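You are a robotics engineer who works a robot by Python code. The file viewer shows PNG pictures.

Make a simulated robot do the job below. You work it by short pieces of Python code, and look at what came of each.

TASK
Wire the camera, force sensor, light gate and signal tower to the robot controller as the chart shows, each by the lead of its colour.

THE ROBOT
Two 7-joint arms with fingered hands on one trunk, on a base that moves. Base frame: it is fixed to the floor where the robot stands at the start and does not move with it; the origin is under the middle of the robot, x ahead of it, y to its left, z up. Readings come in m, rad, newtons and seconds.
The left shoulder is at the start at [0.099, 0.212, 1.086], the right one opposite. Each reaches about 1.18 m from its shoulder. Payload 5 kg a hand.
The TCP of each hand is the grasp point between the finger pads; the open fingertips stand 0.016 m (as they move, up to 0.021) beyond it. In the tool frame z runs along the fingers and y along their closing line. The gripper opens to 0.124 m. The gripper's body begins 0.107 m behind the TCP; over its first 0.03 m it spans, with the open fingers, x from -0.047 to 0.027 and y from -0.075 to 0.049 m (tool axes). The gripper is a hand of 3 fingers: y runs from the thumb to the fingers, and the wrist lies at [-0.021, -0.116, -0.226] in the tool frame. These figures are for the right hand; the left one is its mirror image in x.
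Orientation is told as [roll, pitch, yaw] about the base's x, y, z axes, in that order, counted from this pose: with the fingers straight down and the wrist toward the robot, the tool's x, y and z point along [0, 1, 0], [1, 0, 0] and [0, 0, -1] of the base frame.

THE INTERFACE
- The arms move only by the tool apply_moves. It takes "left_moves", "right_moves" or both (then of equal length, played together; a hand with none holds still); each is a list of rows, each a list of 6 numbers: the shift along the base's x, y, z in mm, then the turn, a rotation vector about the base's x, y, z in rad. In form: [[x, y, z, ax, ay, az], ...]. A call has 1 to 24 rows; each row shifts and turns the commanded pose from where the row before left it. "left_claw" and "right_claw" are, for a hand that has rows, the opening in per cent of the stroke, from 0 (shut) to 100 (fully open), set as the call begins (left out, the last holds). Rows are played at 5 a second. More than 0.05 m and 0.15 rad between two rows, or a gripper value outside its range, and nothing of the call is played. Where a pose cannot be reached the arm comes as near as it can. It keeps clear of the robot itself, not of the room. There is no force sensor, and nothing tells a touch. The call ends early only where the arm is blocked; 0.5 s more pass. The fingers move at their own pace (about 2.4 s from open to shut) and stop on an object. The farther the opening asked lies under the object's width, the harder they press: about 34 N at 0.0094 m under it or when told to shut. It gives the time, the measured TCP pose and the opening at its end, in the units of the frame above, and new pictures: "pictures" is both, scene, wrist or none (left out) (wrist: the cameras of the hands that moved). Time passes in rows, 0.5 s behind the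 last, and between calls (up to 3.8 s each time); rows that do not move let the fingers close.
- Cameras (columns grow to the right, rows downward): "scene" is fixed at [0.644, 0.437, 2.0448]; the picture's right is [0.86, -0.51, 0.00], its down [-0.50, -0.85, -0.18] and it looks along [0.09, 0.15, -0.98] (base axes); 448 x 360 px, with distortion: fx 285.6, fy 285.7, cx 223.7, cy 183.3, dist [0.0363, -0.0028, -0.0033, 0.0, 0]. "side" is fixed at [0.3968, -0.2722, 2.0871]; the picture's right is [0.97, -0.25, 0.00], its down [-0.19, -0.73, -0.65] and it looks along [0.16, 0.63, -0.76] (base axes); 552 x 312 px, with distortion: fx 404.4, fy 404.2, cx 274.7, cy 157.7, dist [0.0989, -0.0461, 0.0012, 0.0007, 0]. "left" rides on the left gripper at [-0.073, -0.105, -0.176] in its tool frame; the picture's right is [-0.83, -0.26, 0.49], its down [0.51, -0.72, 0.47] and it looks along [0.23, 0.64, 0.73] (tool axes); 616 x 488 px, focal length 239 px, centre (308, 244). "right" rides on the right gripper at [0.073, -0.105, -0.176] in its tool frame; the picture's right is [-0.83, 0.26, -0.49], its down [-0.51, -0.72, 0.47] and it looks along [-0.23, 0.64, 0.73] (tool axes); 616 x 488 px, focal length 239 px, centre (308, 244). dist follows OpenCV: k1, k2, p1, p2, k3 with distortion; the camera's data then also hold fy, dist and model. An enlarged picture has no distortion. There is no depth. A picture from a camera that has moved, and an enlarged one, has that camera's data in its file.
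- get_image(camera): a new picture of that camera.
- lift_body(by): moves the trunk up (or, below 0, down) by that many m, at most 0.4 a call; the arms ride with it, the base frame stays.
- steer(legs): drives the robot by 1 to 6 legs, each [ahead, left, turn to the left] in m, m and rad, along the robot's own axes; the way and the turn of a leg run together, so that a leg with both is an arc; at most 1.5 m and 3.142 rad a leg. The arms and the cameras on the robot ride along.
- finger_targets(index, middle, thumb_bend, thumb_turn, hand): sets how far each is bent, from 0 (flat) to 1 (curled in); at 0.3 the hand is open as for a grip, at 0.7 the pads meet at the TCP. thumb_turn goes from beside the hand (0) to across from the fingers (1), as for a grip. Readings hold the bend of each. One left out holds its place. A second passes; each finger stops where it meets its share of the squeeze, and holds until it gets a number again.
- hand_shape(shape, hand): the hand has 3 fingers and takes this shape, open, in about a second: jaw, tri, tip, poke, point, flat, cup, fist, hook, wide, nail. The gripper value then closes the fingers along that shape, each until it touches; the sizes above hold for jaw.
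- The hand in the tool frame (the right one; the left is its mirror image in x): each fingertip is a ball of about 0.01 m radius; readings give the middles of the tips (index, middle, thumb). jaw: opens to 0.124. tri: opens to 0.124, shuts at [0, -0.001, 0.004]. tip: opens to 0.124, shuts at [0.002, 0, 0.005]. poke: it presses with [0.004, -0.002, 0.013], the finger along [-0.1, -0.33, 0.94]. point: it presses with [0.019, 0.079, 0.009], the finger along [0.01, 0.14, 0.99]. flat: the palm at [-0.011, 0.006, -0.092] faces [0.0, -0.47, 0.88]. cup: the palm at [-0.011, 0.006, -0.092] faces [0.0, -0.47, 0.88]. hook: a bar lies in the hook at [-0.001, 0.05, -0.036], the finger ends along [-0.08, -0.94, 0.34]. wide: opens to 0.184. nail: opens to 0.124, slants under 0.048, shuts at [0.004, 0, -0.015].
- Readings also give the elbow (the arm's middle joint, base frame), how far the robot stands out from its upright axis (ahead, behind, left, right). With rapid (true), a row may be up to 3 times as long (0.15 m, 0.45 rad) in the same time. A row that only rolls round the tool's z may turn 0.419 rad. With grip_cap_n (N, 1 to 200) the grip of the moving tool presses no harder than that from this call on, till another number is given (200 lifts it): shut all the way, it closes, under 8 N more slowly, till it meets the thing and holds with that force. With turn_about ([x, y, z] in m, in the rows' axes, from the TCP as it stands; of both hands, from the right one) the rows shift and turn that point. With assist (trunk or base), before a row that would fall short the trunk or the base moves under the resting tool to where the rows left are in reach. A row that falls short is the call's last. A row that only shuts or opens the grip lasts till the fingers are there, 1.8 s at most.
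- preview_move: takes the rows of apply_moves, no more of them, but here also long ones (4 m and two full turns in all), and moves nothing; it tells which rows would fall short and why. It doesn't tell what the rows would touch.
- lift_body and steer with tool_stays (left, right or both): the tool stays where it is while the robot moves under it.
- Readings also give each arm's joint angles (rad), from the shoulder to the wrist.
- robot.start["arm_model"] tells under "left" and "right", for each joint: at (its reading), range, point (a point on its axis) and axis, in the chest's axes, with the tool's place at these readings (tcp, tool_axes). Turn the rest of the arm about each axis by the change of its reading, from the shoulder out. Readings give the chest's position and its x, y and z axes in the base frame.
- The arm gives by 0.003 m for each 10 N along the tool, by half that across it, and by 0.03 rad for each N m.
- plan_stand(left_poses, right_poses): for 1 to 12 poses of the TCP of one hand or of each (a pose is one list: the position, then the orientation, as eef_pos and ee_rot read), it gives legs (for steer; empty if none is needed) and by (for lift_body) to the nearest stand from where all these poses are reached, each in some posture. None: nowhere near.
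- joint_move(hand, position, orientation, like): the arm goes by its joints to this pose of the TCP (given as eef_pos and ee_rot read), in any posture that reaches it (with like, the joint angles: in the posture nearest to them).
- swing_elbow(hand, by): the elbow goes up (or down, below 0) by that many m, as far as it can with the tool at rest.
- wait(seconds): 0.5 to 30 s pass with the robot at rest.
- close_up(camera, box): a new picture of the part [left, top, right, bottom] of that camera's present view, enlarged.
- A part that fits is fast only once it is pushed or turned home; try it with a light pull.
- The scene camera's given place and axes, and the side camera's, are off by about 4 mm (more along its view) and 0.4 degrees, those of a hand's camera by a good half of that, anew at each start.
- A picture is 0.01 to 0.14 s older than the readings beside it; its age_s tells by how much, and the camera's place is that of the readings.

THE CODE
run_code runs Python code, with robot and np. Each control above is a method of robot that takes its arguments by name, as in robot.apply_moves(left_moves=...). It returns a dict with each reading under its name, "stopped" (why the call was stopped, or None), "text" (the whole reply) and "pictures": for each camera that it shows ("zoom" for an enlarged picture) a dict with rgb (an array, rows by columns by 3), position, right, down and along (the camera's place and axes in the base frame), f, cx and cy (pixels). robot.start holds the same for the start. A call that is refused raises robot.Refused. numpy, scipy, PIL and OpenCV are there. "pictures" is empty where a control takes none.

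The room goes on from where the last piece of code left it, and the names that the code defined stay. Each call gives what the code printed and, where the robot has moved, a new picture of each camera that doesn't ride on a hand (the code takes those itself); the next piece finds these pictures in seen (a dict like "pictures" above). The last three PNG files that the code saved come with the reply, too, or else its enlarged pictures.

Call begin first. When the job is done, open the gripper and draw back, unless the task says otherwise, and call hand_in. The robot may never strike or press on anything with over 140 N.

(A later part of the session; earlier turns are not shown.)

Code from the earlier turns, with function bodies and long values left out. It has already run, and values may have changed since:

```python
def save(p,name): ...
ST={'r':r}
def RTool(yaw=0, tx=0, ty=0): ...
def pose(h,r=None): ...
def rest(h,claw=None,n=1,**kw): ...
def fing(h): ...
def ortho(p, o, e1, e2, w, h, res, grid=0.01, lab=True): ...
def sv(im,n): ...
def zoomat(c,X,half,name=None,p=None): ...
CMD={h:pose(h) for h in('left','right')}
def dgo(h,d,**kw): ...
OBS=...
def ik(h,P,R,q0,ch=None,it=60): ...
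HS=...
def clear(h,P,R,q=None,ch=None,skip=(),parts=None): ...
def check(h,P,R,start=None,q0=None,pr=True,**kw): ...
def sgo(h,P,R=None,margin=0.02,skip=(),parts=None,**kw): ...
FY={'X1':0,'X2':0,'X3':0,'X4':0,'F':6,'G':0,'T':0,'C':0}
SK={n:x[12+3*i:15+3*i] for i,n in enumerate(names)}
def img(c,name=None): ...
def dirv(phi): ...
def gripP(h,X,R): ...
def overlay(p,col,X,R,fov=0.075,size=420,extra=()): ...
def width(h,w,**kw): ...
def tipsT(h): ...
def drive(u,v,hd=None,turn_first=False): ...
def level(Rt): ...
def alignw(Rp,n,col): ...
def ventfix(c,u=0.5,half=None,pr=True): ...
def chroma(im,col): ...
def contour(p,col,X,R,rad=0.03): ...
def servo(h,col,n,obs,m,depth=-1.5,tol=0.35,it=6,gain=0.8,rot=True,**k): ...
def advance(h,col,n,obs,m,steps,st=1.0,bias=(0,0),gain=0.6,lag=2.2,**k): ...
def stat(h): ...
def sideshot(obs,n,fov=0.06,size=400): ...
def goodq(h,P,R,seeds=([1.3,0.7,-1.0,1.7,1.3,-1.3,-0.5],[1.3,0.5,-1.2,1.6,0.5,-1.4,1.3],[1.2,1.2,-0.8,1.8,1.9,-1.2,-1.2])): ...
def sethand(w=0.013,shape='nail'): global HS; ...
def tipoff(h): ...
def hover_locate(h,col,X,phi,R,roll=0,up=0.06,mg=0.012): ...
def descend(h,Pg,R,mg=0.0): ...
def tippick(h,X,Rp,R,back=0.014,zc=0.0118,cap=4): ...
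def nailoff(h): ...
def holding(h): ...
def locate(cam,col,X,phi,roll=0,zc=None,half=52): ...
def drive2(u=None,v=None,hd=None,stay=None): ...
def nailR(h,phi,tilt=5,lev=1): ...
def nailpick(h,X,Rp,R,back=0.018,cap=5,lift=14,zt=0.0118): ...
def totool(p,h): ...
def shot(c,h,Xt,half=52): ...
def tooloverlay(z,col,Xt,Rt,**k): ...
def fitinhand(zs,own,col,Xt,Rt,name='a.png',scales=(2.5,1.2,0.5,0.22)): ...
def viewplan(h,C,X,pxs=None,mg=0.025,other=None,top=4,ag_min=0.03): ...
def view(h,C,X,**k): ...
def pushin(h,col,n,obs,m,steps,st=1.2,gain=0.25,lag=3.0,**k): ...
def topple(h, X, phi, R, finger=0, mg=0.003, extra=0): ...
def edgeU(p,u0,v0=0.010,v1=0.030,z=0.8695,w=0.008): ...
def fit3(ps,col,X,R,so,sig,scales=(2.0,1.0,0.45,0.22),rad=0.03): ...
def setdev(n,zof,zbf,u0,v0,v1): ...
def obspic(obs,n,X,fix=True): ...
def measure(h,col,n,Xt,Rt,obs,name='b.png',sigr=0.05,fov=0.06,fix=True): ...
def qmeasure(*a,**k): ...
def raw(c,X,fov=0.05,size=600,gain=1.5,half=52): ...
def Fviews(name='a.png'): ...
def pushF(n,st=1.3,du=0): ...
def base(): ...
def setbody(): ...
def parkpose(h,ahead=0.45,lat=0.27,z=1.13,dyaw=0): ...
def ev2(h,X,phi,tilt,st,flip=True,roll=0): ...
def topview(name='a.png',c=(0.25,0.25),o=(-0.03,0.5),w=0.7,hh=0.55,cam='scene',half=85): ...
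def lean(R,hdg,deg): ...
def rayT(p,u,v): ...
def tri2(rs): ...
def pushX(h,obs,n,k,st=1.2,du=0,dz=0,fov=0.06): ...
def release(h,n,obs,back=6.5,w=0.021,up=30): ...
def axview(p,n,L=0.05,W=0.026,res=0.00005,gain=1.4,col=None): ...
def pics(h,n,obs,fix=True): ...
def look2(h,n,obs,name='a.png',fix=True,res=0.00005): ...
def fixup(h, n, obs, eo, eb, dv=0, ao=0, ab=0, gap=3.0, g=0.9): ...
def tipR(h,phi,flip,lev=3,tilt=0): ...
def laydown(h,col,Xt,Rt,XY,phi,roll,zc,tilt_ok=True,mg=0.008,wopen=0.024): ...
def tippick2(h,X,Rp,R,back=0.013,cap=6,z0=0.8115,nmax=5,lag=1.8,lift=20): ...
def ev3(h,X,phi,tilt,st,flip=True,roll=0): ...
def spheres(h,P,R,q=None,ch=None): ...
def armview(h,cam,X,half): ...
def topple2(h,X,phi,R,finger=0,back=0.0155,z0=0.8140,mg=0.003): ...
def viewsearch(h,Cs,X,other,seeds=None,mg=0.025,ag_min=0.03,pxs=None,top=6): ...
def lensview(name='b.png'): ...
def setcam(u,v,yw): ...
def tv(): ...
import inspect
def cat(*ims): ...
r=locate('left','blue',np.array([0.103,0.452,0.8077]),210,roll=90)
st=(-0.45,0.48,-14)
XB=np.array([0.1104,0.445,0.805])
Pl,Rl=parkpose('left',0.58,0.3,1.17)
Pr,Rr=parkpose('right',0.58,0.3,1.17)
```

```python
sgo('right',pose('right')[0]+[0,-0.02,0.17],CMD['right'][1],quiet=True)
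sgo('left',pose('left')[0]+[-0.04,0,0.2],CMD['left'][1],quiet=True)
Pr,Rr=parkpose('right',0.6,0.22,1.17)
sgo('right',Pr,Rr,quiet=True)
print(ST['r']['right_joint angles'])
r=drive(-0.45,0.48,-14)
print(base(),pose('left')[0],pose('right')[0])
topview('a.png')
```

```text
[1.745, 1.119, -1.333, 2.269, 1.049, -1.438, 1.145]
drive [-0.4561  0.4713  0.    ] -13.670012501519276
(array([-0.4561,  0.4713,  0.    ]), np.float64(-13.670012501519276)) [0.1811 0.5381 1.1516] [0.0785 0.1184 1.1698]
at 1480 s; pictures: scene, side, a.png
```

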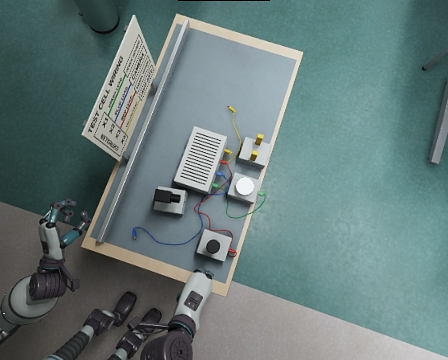

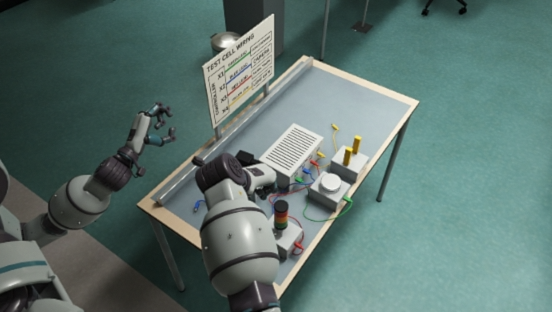

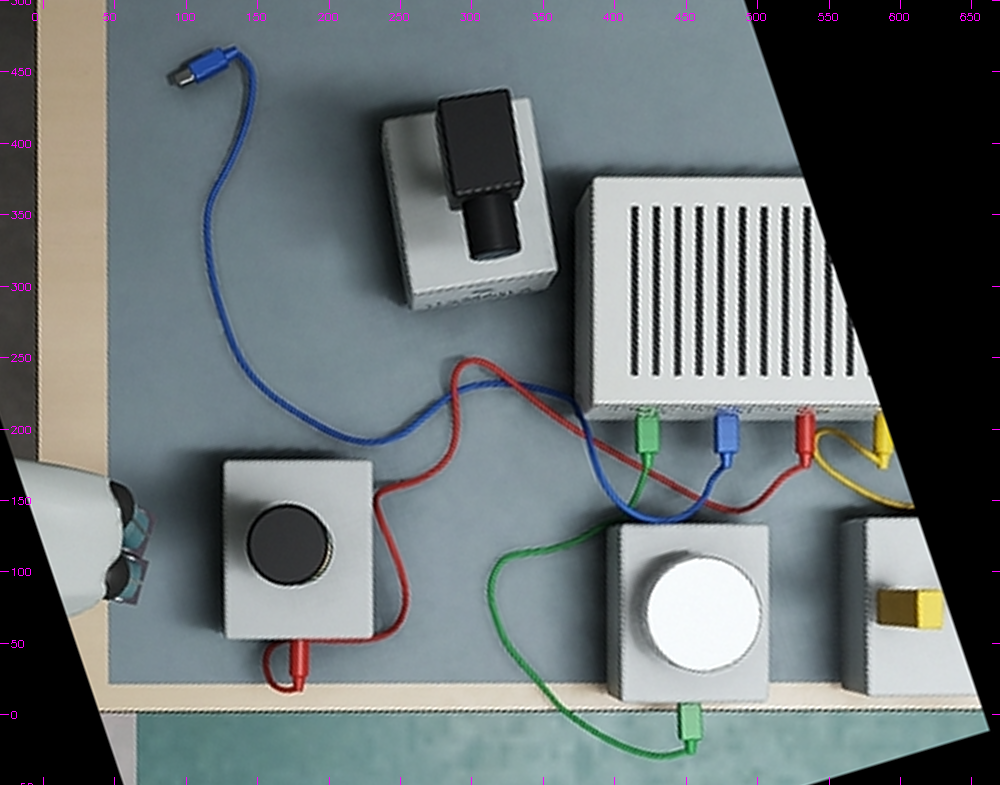

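```python
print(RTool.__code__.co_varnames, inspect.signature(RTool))
print(HS.keys() if isinstance(HS,dict) else HS)
h='right'
q0=np.array(ST['r']['right_joint angles'])
Xc=np.array([0.266,0.274,0.828])
out=[]
for yaw in [-70,-45,-20,0,20,45,70]:
    for hd,dg in [(0,0),(45,15),(45,30),(70,20),(20,20),(20,35),(90,15)]:
        R=lean(RTool(yaw),hd,dg)
        P=Xc-R@np.array([0.004,0.011,0.005])
        q,e=ik(h,P,R,q0)[:2]
        c=clear(h,P,R,q,skip=('table','cam'))
        c2=clear(h,P+[-0.011,0.012,0],R,q,skip=('table','cam'))
        c3=clear(h,P,R,q,skip=tuple(k for k in OBS if k!='cam'),parts=None)
        out.append((min(c[0],c2[0]),yaw,hd,dg,round(float(e),4),c,c3,np.round(R[:,2],2)))
for o in sorted(out,key=lambda o:-o[0])[:14]: print(o)
```

```text
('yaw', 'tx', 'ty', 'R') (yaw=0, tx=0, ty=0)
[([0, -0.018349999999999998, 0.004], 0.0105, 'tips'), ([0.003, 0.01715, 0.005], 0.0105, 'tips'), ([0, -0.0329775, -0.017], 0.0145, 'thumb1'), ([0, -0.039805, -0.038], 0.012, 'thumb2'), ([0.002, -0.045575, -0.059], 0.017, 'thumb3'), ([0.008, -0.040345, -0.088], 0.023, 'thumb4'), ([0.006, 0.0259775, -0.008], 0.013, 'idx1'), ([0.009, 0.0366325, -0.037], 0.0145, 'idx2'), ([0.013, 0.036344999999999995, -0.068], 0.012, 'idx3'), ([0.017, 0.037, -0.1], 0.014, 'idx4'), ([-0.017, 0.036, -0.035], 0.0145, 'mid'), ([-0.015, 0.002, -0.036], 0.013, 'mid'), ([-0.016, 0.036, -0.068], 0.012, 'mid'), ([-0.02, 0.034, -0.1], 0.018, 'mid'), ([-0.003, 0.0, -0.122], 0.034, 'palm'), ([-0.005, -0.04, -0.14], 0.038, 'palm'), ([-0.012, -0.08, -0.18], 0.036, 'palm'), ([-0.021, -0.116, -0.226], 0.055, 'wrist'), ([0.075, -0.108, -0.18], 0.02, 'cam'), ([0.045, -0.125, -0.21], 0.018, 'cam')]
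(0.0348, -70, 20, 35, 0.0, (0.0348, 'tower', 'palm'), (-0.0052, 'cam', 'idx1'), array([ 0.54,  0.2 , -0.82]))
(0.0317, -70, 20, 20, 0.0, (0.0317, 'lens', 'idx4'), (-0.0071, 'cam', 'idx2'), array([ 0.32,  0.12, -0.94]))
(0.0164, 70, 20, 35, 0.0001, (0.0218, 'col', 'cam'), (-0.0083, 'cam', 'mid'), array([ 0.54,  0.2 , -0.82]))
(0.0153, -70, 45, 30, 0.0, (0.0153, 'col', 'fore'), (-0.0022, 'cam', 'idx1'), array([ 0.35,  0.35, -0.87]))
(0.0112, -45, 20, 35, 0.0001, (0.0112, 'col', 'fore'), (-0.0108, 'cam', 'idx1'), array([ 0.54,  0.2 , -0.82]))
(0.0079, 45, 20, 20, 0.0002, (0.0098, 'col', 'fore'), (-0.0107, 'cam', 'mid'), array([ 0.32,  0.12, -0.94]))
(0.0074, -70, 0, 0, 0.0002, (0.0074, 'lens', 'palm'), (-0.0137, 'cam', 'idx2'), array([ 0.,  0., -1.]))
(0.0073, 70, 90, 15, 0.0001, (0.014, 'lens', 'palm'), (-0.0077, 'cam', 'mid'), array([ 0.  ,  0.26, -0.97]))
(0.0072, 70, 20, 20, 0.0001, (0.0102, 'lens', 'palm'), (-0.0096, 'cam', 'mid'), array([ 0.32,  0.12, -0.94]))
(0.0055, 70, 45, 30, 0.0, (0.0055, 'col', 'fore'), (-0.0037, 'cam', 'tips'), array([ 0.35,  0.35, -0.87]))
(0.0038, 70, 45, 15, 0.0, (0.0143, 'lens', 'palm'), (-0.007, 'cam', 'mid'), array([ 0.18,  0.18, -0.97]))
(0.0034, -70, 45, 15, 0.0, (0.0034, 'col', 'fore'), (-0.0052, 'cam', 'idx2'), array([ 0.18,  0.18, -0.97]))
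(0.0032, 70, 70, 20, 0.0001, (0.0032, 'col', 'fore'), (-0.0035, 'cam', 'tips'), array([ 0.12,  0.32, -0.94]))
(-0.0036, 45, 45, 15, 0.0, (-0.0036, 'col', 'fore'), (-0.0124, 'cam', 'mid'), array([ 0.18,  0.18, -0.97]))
at 1480 s; pictures: none, as the robot has not moved
```

```python
out=[]
oth=tuple(k for k in OBS if k!='cam')
allp=set(x[2] for x in HS)
for yaw in [-95,-88,-81,-74]:
    for hd,dg in [(20,20),(30,20),(30,28),(40,20),(20,30),(40,28)]:
        R=lean(RTool(yaw),hd,dg)
        mid=np.array([0.274,0.2745,0.826])
        P=mid-R@np.array([0.002,0.0,0.0045])
        q,e=ik(h,P,R,q0)[:2]
        c=clear(h,P,R,q,skip=('table','cam'))
        c2=clear(h,P+[-0.011,0.012,0],R,q,skip=('table','cam'))
        c3=clear(h,P,R,q,skip=oth,parts=allp-{'tips'})
        c4=clear(h,P,R,q,skip=tuple(k for k in OBS if k!='table'))
        out.append((round(min(c[0],c2[0]),4),yaw,hd,dg,round(float(e),4),c,c3,c4,np.round(q,2)))
for o in sorted(out,key=lambda o:-o[0])[:14]: print(o)
```

```text
(0.0317, -74, 20, 30, 0.0, (0.0317, 'lens', 'idx4'), (-0.0018, 'cam', 'tips'), (0.0067, 'table', 'tips'), array([ 1.13,  0.71, -1.41,  1.68, -0.16, -0.46,  1.35]))
(0.0314, -95, 40, 28, 0.0, (0.034, 'lens', 'idx4'), (-0.0021, 'cam', 'tips'), (0.0092, 'table', 'tips'), array([ 1.16,  0.69, -1.42,  1.69,  0.04, -0.64,  1.6 ]))
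(0.0311, -95, 20, 30, 0.0, (0.0311, 'lens', 'idx4'), (-0.0018, 'cam', 'tips'), (0.0072, 'table', 'tips'), array([ 1.13,  0.67, -1.45,  1.72, -0.21, -0.77,  1.69]))
(0.0305, -95, 30, 28, 0.0002, (0.0305, 'lens', 'idx4'), (-0.002, 'cam', 'tips'), (0.0083, 'table', 'tips'), array([ 1.15,  0.68, -1.44,  1.71, -0.07, -0.7 ,  1.63]))
(0.0304, -81, 20, 30, 0.0, (0.0304, 'lens', 'idx4'), (0.0003, 'cam', 'tips'), (0.0067, 'table', 'tips'), array([ 1.12,  0.7 , -1.42,  1.7 , -0.2 , -0.56,  1.47]))
(0.0301, -88, 20, 30, 0.0, (0.0301, 'lens', 'idx4'), (0.0004, 'cam', 'tips'), (0.0069, 'table', 'tips'), array([ 1.13,  0.69, -1.44,  1.71, -0.21, -0.66,  1.59]))
(0.0299, -88, 40, 28, 0.0, (0.031, 'lens', 'idx4'), (0.0, 'cam', 'tips'), (0.0086, 'table', 'tips'), array([ 1.15,  0.7 , -1.41,  1.67,  0.06, -0.53,  1.48]))
(0.0284, -88, 30, 28, 0.0, (0.0284, 'lens', 'idx4'), (0.0002, 'cam', 'tips'), (0.0079, 'table', 'tips'), array([ 1.14,  0.69, -1.43,  1.7 , -0.06, -0.6 ,  1.53]))
(0.0275, -74, 30, 28, 0.0001, (0.0275, 'lens', 'idx4'), (-0.0016, 'cam', 'tips'), (0.0074, 'table', 'tips'), array([ 1.15,  0.71, -1.42,  1.65,  0.02, -0.4 ,  1.27]))
(0.0274, -81, 30, 28, 0.0002, (0.0274, 'lens', 'idx4'), (0.0005, 'cam', 'tips'), (0.0076, 'table', 'tips'), array([ 1.14,  0.7 , -1.42,  1.68, -0.04, -0.5 ,  1.4 ]))
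(0.0265, -81, 40, 28, 0.0, (0.0265, 'col', 'fore'), (0.0007, 'cam', 'tips'), (0.0081, 'table', 'tips'), array([ 1.16,  0.71, -1.41,  1.65,  0.09, -0.43,  1.35]))
(0.0181, -95, 40, 20, 0.0, (0.022, 'lens', 'idx4'), (-0.0016, 'cam', 'tips'), (0.011, 'table', 'tips'), array([ 1.25,  0.67, -1.49,  1.69,  0.23, -0.75,  1.46]))
(0.0177, -95, 30, 20, 0.0, (0.0185, 'lens', 'idx4'), (-0.0016, 'cam', 'tips'), (0.0104, 'table', 'tips'), array([ 1.25,  0.66, -1.5 ,  1.7 ,  0.15, -0.79,  1.49]))
(0.0168, -88, 40, 20, 0.0, (0.0186, 'lens', 'idx4'), (0.0006, 'cam', 'tips'), (0.0106, 'table', 'tips'), array([ 1.25,  0.68, -1.5 ,  1.67,  0.26, -0.65,  1.34]))
at 1480 s; pictures: none, as the robot has not moved
```

```python
h='right'
rest(h,0,n=3,grip_cap_n=18); fing(h)
R=lean(RTool(-85),35,28)
mid=np.array([0.275,0.2745,0.829])
Pp=mid-R@np.array([0.002,0.0,0.0045])
P1=Pp+np.array([0.002,-0.008,0])
Pup=P1+np.array([-0.07,-0.02,0.24])
print(check(h,Pup,R))
sgo(h,Pup,R,quiet=True)
P2=P1+np.array([-0.015,-0.008,0.07])
print(check(h,P2,R))
print(check(h,P1,R,start=(P2,R)))
```

```text
tip 0.0001 [0.67, 0.97, 0.7, 1.0] [[0.0023, 0.0087, 0.0055], [-0.0131, -0.0053, -0.0638], [-0.001, -0.009, 0.0038]]
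check right (0.0972, 'col', 'tips') ikerr 0.0000 arms (0.164, 'cam', 'cam') q [ 1.43  0.96 -1.37  2.12  0.45 -0.78  1.27]
((0.0972, 'col', 'tips'), np.float64(8.48299466063641e-06), array([ 1.4272,  0.9555, -1.3684,  2.1181,  0.4539, -0.7773,  1.2732]), (0.164, 'cam', 'cam'))
check right (0.0227, 'lens', 'idx2') ikerr 0.0000 arms (0.162, 'cam', 'cam') q [ 1.2   0.79 -1.38  1.82  0.16 -0.59  1.34]
((0.0227, 'lens', 'idx2'), np.float64(3.4692186040496115e-06), array([ 1.199 ,  0.7883, -1.3752,  1.8189,  0.1635, -0.5912,  1.3442]), (0.162, 'cam', 'cam'))
check right (0.0084, 'cam', 'idx1') ikerr 0.0000 arms (0.231, 'cam', 'cam') q [ 1.12  0.71 -1.37  1.68  0.04 -0.51  1.39]
((0.0084, 'cam', 'idx1'), np.float64(1.805221971011188e-05), array([ 1.1178,  0.7089, -1.3665,  1.6754,  0.042 , -0.5108,  1.3915]), (0.231, 'cam', 'cam'))
at 1485 s; pictures: scene, side
```

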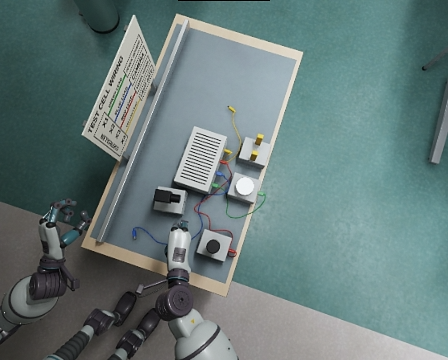

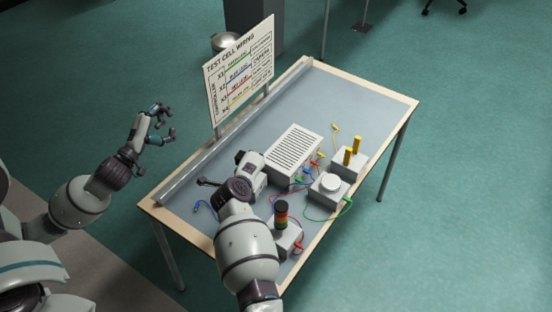

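```python
sgo(h,P2,R,margin=0.012,quiet=True)
sgo(h,P1,R,margin=0.004,step=0.012,quiet=True)
print(tipsT(h))
p=img('right'); save(p,'b.png')
topview('a.png',c=(0.28,0.32),o=(0.15,0.45),w=0.3,hh=0.28,half=45)
```

```text
[[0.2816 0.2696 0.8296]
 [0.268  0.2627 0.8232]]
at 1491 s; pictures: scene, side, b.png, a.png
```

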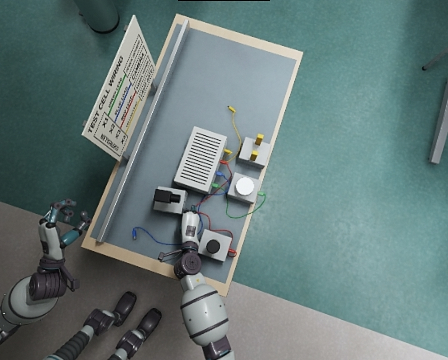

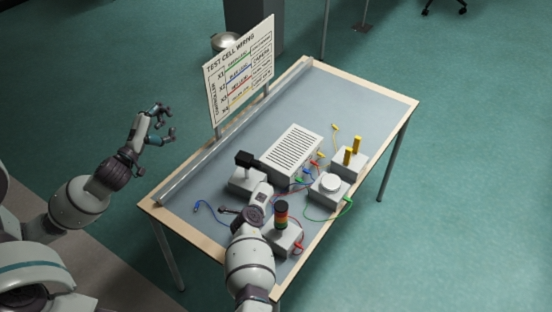

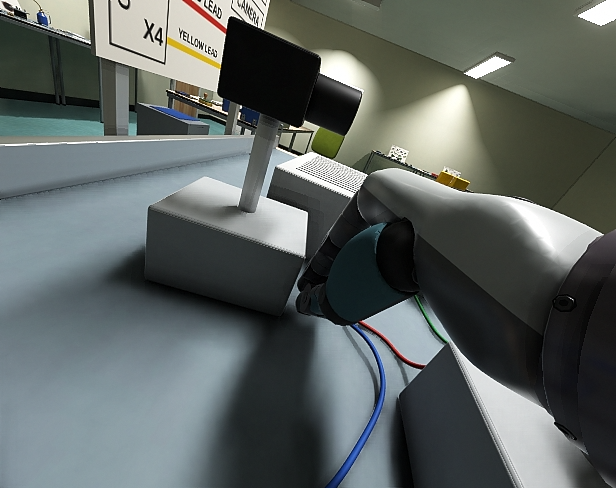

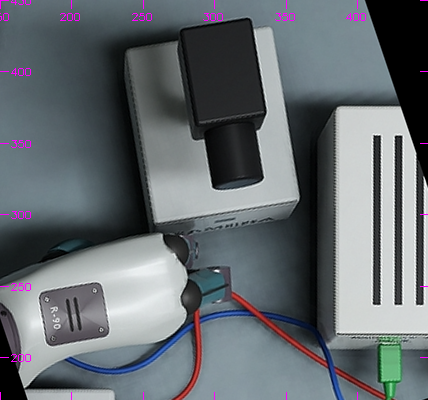

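```python
def camtop(name='a.png',cams=('scene','right'),z=0.87):
    ims=[]
    for c in cams:
        X=np.array([0.293,0.35,0.86])
        p=zoomat(c,X,30) if c=='scene' else img(c)
        ims.append(np.asarray(ortho(p,np.array([0.22,0.43,z]),np.array([1.,0,0]),np.array([0,-1.,0]),0.15,0.16,0.00025)))
    sv(cat(*ims),name)
dgo(h,[-13,0,0],step=0.005,quiet=True)
dgo(h,[0,6,0],step=0.003,quiet=True)
print((pose(h)[0]-CMD[h][0])*1000, tipsT(h))
dgo(h,[-5,7,0],step=0.002,quiet=True)
print((pose(h)[0]-CMD[h][0])*1000, tipsT(h))
camtop()
```

```text
[-0.8263 -1.0001 -1.0038] [[0.267  0.2738 0.8293]
 [0.2543 0.2666 0.8239]]
[ 0.8901 -4.9165 -2.2038] [[0.2645 0.2771 0.8298]
 [0.251  0.2697 0.8227]]
at 1496 s; pictures: scene, side, a.png
```

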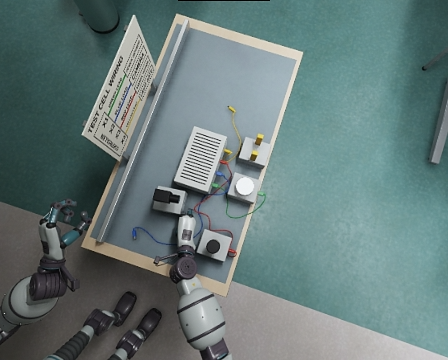

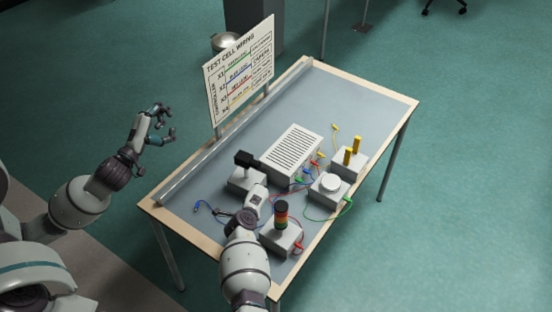

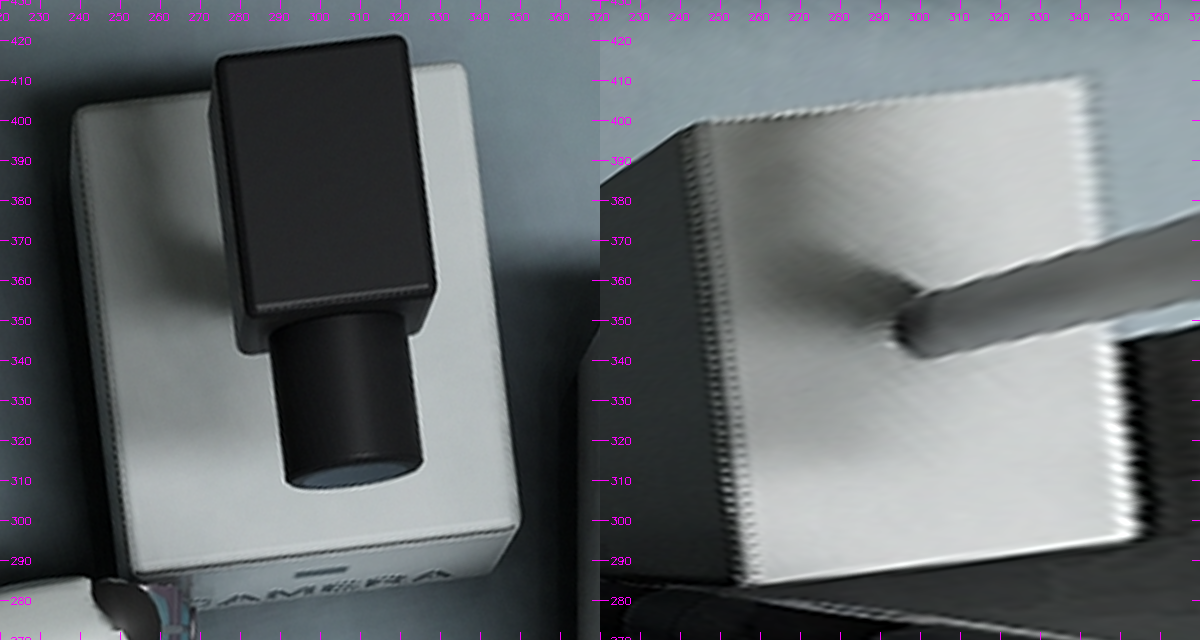

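```python
dgo(h,[-7,7,0.5],step=0.002,quiet=True)
print((pose(h)[0]-CMD[h][0])*1000, tipsT(h))
camtop()
```

```text
[-0.138  -2.3856 -2.2038] [[0.2565 0.2866 0.8303]
 [0.243  0.2792 0.8232]]
at 1499 s; pictures: scene, side, a.png
```

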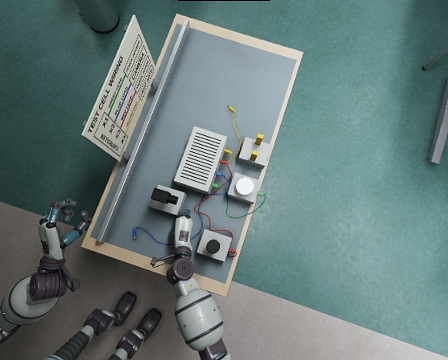

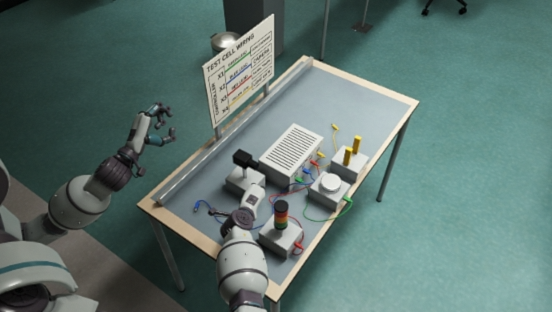

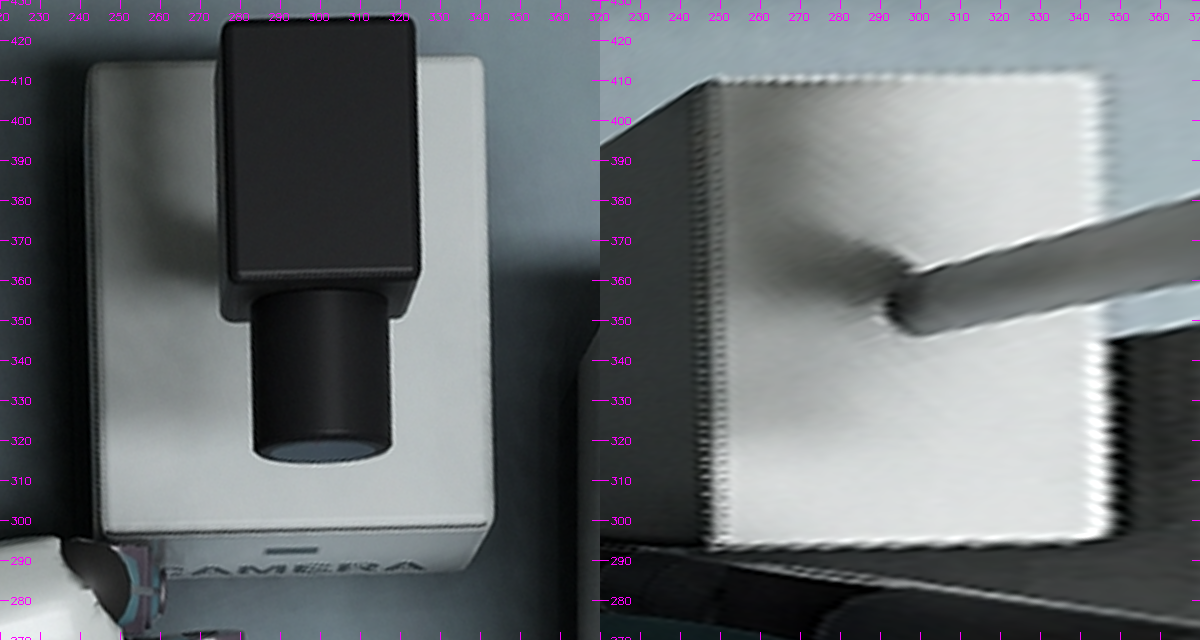

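```python
dgo(h,[-2.5,1.5,0],step=0.0015,quiet=True)
print((pose(h)[0]-CMD[h][0])*1000, tipsT(h))
dgo(h,[0,-10,2],step=0.004,quiet=True)
dgo(h,[-25,-8,60],step=0.012,quiet=True)
camtop()
```

```text
[ 2.2103 -3.7553 -1.6038] [[0.2575 0.2874 0.8293]
 [0.2428 0.2793 0.8238]]
at 1505 s; pictures: scene, side, a.png
```

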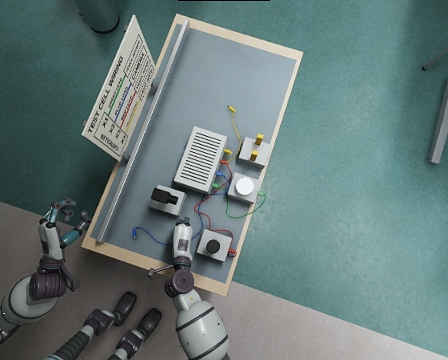

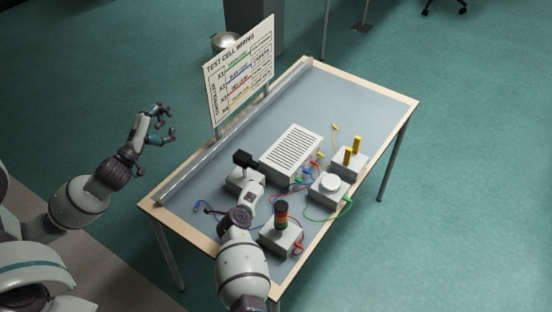

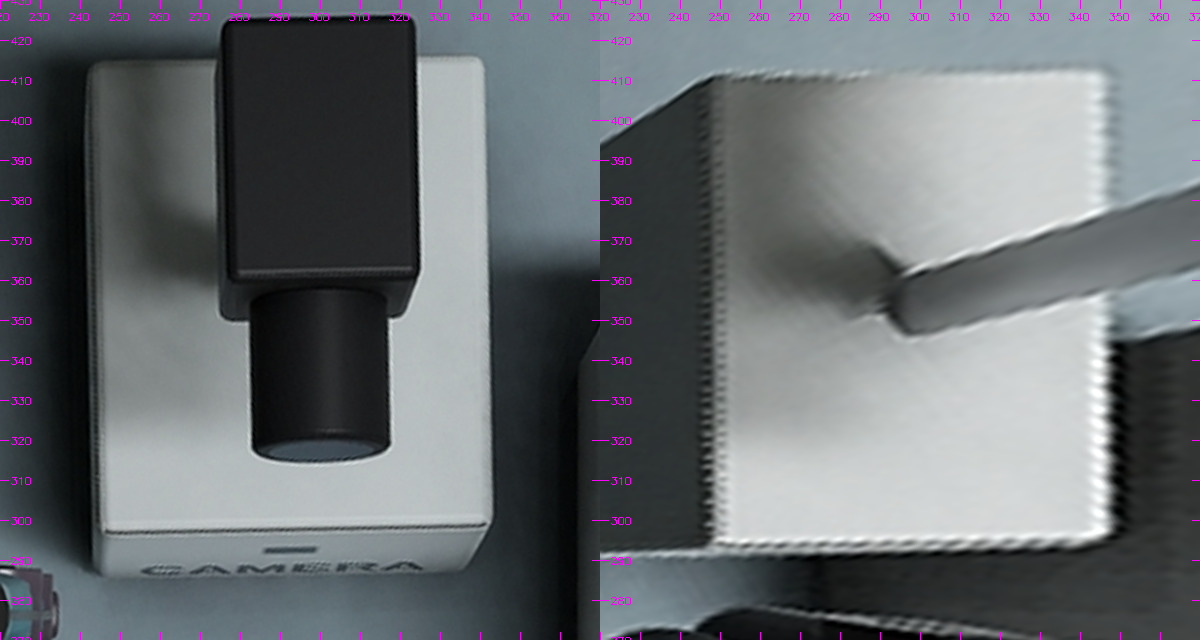

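```python
setcam(0.294,0.3545,1.0); print(SK['C'],FY)
b=base(); st=(b[0][0],b[0][1],b[1])
HS_tip=list(HS)
sethand(0.0154,'nail')
for gap in [0.03,0.016,0.008,0.0]:
    for tl in [0,3,6]:
        print(gap,tl,ev3('right',SK['C']-np.array([0,gap,0]),91,tl,st))
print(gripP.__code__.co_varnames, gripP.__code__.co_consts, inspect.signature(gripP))
print(HS)
```

```text
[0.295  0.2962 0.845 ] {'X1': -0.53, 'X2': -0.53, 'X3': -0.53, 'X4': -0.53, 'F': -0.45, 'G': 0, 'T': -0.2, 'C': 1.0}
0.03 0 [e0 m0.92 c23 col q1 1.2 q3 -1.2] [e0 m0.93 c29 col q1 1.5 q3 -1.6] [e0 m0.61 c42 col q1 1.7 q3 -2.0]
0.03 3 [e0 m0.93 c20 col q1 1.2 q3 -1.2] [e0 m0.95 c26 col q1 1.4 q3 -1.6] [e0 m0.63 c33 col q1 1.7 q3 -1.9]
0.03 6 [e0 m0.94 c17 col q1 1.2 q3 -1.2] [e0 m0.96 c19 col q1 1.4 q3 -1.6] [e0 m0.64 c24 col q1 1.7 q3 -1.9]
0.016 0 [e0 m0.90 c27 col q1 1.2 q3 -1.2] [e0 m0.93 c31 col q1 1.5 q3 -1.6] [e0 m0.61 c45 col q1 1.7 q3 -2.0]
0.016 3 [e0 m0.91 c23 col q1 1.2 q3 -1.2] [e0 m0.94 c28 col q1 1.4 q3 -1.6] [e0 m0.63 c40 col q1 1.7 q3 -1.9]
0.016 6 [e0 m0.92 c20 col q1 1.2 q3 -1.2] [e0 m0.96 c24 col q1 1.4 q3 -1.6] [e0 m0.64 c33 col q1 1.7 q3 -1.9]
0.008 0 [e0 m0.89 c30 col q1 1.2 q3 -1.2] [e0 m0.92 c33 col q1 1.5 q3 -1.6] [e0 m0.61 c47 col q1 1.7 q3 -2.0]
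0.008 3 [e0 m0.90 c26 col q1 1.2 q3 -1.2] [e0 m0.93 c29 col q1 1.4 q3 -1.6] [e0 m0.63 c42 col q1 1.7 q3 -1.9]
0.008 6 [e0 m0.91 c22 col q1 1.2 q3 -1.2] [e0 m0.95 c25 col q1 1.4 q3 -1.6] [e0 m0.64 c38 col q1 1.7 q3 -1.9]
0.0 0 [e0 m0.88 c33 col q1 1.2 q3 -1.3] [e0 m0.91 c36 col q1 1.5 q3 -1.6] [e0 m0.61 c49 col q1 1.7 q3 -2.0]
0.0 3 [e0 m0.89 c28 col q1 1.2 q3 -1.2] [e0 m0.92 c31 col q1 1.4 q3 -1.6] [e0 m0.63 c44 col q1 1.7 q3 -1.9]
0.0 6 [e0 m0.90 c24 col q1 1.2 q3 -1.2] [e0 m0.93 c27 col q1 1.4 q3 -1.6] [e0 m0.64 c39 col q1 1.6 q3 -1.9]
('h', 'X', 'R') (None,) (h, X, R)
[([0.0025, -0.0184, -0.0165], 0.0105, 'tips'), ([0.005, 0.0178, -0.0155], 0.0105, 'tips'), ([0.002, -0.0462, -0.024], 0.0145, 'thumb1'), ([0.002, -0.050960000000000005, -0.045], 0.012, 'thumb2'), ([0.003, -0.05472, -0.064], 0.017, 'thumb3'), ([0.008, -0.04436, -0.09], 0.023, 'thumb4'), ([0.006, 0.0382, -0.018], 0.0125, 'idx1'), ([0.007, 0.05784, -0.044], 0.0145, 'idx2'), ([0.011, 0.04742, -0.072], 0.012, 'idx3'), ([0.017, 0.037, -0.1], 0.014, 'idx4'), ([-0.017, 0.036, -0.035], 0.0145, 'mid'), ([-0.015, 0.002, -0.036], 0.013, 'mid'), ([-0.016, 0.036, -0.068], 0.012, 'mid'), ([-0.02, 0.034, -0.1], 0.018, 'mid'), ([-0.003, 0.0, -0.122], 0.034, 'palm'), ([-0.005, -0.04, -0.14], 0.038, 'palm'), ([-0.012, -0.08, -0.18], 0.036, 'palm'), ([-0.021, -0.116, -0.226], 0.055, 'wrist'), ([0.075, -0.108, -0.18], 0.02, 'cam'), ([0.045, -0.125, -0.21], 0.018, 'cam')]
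at 1505 s; pictures: none, as the robot has not moved
```

```python
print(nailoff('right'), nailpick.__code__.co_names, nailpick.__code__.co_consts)
q0=np.array(ST['r']['right_joint angles'])
for tl in [0,3,6]:
  R=nailR('right',91,tl)
  for gap in [0.016,0.006,0.0]:
    pin=SK['C']-np.array([0,gap+0.019,0])
    P=pin-R@np.array([0.0037,0,-0.0105])
    q,e=ik('right',P,R,q0)[:2]
    print(tl,gap,[ (k,)+tuple(clear('right',P,R,q,skip=tuple(o for o in OBS if o!=k))[::2]) for k in ['lens','camhead','ctl','cam','col','tower']])
print(np.round(R,3))
```

```text
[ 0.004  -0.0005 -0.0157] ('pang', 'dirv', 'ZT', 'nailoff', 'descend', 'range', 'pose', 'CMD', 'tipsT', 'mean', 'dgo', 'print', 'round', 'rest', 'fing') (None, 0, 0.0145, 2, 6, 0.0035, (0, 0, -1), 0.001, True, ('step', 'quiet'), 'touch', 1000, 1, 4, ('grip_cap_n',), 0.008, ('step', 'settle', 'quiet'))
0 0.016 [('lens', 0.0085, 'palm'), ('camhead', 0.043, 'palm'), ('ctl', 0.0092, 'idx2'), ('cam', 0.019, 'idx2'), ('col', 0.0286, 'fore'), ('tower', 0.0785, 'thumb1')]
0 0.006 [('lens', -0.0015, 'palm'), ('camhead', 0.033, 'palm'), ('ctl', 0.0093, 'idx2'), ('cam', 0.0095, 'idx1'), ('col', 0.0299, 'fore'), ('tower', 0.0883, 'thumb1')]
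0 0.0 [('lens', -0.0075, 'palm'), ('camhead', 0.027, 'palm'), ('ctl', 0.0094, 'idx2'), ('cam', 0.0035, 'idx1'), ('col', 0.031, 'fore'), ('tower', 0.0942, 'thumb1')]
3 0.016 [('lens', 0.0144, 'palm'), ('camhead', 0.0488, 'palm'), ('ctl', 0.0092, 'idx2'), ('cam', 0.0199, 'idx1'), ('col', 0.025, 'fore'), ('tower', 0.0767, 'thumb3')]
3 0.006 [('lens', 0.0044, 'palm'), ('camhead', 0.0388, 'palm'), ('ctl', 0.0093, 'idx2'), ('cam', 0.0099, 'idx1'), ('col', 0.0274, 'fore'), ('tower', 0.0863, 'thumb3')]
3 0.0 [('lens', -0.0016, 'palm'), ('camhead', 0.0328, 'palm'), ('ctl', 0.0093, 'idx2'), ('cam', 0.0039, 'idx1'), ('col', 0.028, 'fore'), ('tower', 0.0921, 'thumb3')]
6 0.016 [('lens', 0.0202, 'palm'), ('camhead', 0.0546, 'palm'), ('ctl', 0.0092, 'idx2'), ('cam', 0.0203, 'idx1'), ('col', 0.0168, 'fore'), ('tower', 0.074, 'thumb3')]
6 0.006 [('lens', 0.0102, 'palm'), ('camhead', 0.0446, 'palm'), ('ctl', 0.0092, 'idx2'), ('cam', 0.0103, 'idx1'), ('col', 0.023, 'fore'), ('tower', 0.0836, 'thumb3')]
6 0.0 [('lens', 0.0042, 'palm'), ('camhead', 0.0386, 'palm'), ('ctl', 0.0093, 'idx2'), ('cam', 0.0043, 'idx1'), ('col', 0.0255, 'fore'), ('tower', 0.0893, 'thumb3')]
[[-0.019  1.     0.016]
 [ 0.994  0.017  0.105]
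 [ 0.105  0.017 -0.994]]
at 1505 s; pictures: none, as the robot has not moved
```

```python
h='right'
sethand(0.04,'tip')
sgo(h,np.array([0.16,0.27,1.06]),CMD[h][1],quiet=True,margin=0.012)
width(h,0.04); fing(h)
R=tipR(h,195,True)
XB=np.array([0.1104,0.445,0.8079])
Ph=np.array([0.125,0.43,0.96])
print(check(h,Ph,R))
sgo(h,Ph,R,quiet=True)
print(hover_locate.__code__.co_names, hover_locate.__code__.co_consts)
res=hover_locate(h,'blue',XB,209,R,roll=90,up=0.06)
print(res[0],res[1] if len(res)>1 else None)
```

```text
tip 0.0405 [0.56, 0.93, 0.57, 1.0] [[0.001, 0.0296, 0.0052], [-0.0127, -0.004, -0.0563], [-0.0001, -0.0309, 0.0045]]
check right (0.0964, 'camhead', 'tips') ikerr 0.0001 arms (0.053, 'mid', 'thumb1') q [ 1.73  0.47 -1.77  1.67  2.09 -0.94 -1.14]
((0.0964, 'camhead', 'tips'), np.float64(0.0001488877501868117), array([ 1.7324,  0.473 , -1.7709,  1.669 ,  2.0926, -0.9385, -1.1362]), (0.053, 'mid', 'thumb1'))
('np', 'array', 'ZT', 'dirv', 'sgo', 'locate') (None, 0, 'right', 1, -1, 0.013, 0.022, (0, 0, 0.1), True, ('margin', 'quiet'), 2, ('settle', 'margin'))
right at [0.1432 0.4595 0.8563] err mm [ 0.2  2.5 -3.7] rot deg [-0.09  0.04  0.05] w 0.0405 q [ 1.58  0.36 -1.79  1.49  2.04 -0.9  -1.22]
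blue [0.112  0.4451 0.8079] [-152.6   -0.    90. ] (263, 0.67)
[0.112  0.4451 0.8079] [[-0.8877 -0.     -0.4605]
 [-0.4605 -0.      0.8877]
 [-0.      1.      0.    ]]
at 1515 s; pictures: scene, side, 3388_zoom.png
```

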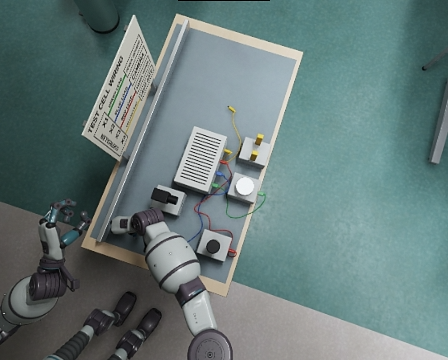

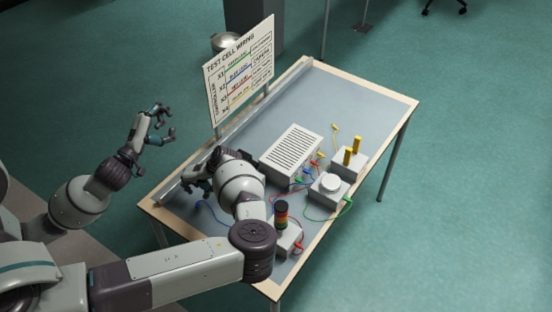

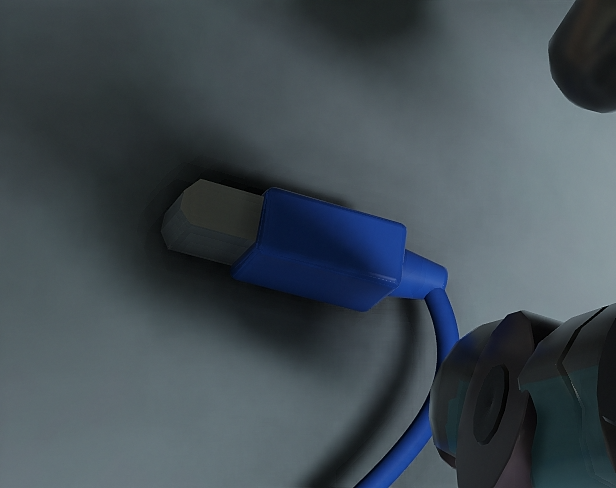

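```python
X,Rp=res[0],res[1]; phi=207.4
c=X-0.013*dirv(phi); d=dirv(phi-90)
tgt=c+0.002*d; tgt[2]=0.834
def tipto(h,tgt,k=0,it=3,step=0.006,tol=0.0007):
    for i in range(it):
        e=tgt-tipsT(h)[k]
        if np.linalg.norm(e)<tol: break
        dgo(h,e*1000,step=step,quiet=True)
    return (tipsT(h)[k]-tgt)*1000
t0=tgt.copy(); t0[2]=0.85
print(tipto(h,t0,it=1)); print(tipto(h,tgt,it=3))
ims=[raw('right',c+[0,0,0.008],fov=0.07,size=400)]
for i in range(3):
    dgo(h,[0,0,-2.7],step=0.0015,quiet=True)
    print((pose(h)[0]-CMD[h][0])*1000,(tipsT(h)[0]-c)@d*1000,tipsT(h)[0])
    ims.append(raw('right',c+[0,0,0.008],fov=0.07,size=400))
sv(cat(*ims),'a.png')
```

```text
[ 0.7959 -3.8023  1.9551]
[ 1.5367 -0.4839 -0.7449]
[ 0.7227  1.6868 -2.5161] 0.1765341230969201 [0.1246 0.4519 0.8311]
[ 0.9824  1.0683 -2.0161] -0.4899761090266042 [0.1248 0.4513 0.8289]
[ 0.3755  1.5895 -2.3161] 0.25719417138608686 [0.1242 0.4518 0.8259]
at 1521 s; pictures: scene, side, a.png
```

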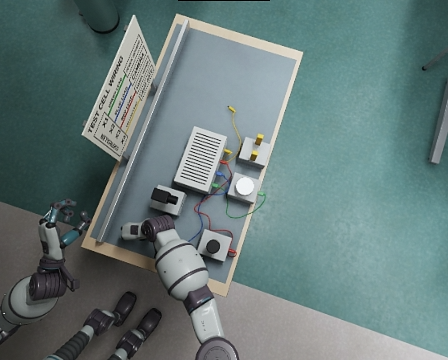

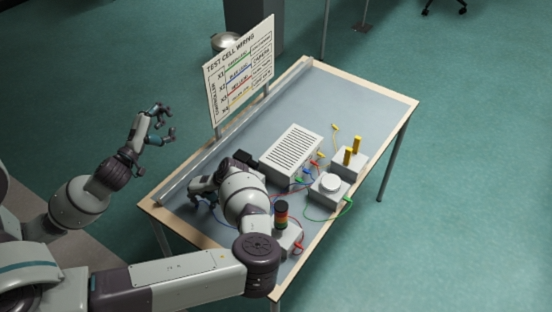

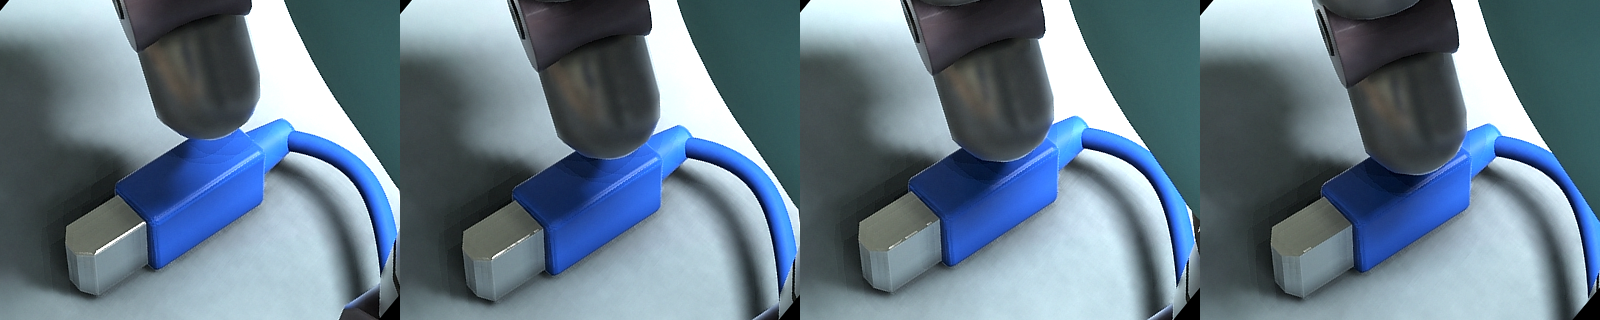

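```python
dgo(h,(0.001*d+0.002*dirv(phi))*1000,step=0.002,quiet=True)
ims=[]
for i in range(4):
    print((pose(h)[0]-CMD[h][0])*1000,(tipsT(h)[0]-c)@d*1000,(tipsT(h)[0]-c)@dirv(phi)*1000,tipsT(h)[0])
    ims.append(raw('right',c+[0,0,0.005],fov=0.06,size=400))
    if i<3: dgo(h,[0,0,-1.0],step=0.001,quiet=True)
sv(cat(*ims),'a.png')
```

```text
[ 0.8549  2.3397 -2.4161] 0.7836024918138164 -0.07438665118645453 [0.1232 0.4519 0.8263]
[ 0.7014  0.6261 -1.4161] -0.11417638219642975 1.4200451215382563 [0.1223 0.4504 0.8262]
[0.7559 0.8429 0.0839] 0.18015157920412622 0.713853195048193 [0.1228 0.451  0.8259]
[-0.6311  2.2977 -0.2161] 1.605271672741864 1.836536592186123 [0.1211 0.4517 0.8249]
at 1524 s; pictures: scene, side, a.png
```

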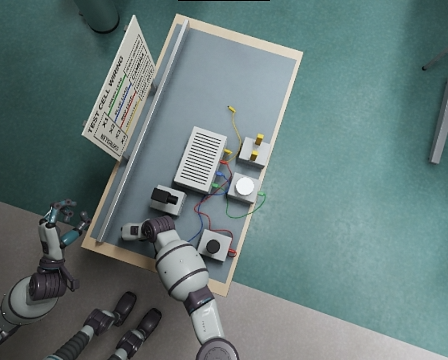

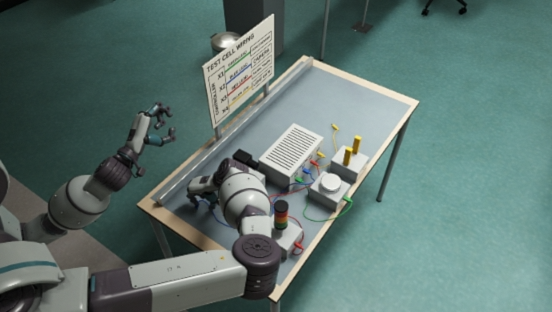

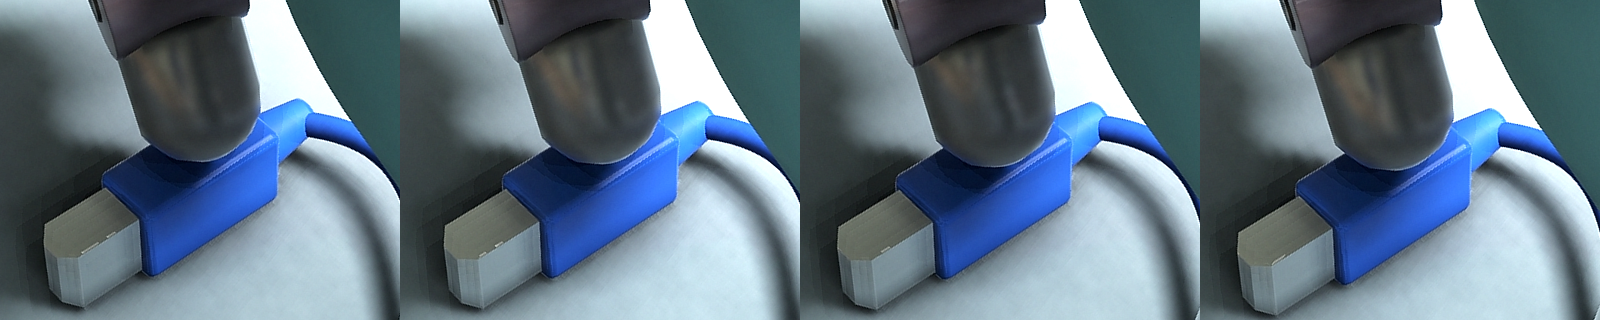

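```python
ims=[]
for i in range(4):
    dgo(h,d*4.0,step=0.0015,quiet=True)
    print((pose(h)[0]-CMD[h][0])*1000,(tipsT(h)[0]-c)@d*1000,(tipsT(h)[0]-c)@dirv(phi)*1000,tipsT(h)[0])
    ims.append(raw('right',c+0.006*d+[0,0,0.005],fov=0.07,size=400))
sv(cat(*ims),'a.png')
```

```text
[-0.9457  1.9157  0.1839] 7.650860351985752 2.3067655331534134 [0.1179 0.4569 0.8256]
[-0.1536  1.9014 -0.5161] 8.39290493382055 1.8627883806081202 [0.118  0.4577 0.8241]
[ 0.9633  1.3445 -1.7161] 11.366199634916194 1.125484692477429 [0.1173 0.4607 0.8228]
[ 0.0516  0.4207 -0.4161] 17.1015758430745 0.9713141667962518 [0.1148 0.4659 0.8242]
at 1528 s; pictures: scene, side, a.png
```

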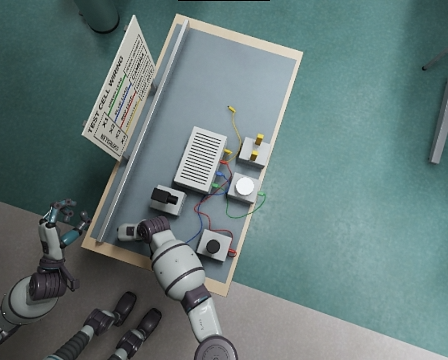

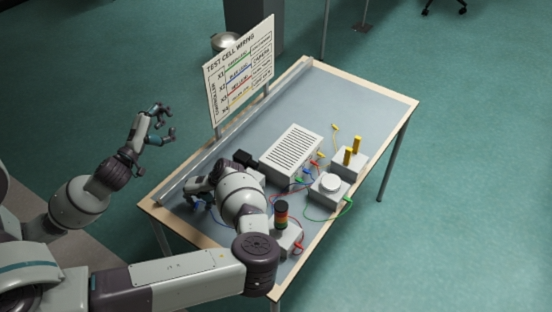

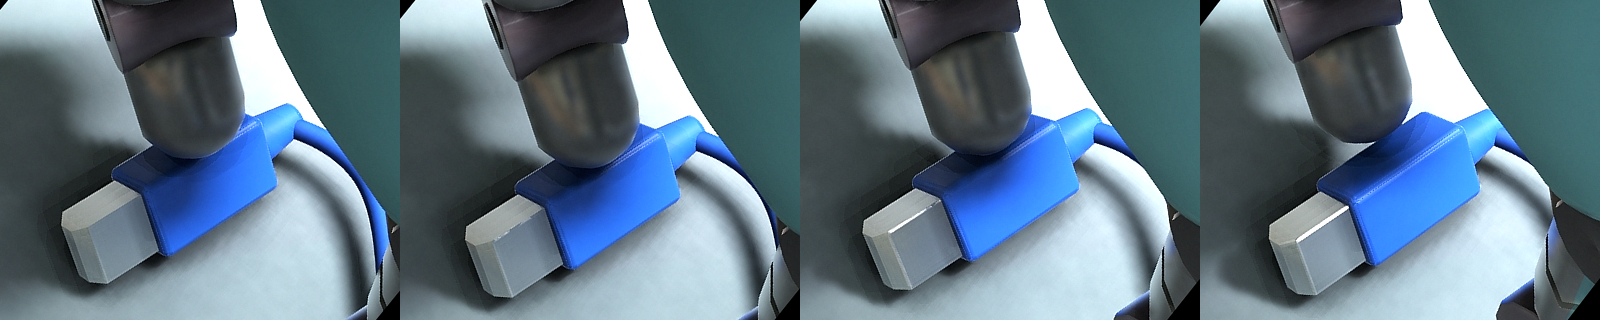

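```python
dgo(h,[0,0,12],step=0.004,quiet=True)
for rl in [90,65,115]:
    r_=locate('right','blue',X,207.4,roll=rl)
sv(cat(raw('right',c+[0,0,0.002],fov=0.07,size=600),overlay(r_[2],'blue',r_[0],r_[1])),'a.png')
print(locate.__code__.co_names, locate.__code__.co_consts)
```

```text
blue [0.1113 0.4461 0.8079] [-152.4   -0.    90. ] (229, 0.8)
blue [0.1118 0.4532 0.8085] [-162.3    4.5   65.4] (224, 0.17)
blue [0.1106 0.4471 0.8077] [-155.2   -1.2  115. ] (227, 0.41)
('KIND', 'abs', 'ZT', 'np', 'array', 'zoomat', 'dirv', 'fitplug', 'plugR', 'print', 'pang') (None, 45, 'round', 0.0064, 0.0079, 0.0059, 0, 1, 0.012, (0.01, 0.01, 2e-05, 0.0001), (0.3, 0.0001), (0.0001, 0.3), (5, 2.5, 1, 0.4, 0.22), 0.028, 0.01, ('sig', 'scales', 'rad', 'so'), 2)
at 1530 s; pictures: scene, side, a.png
```

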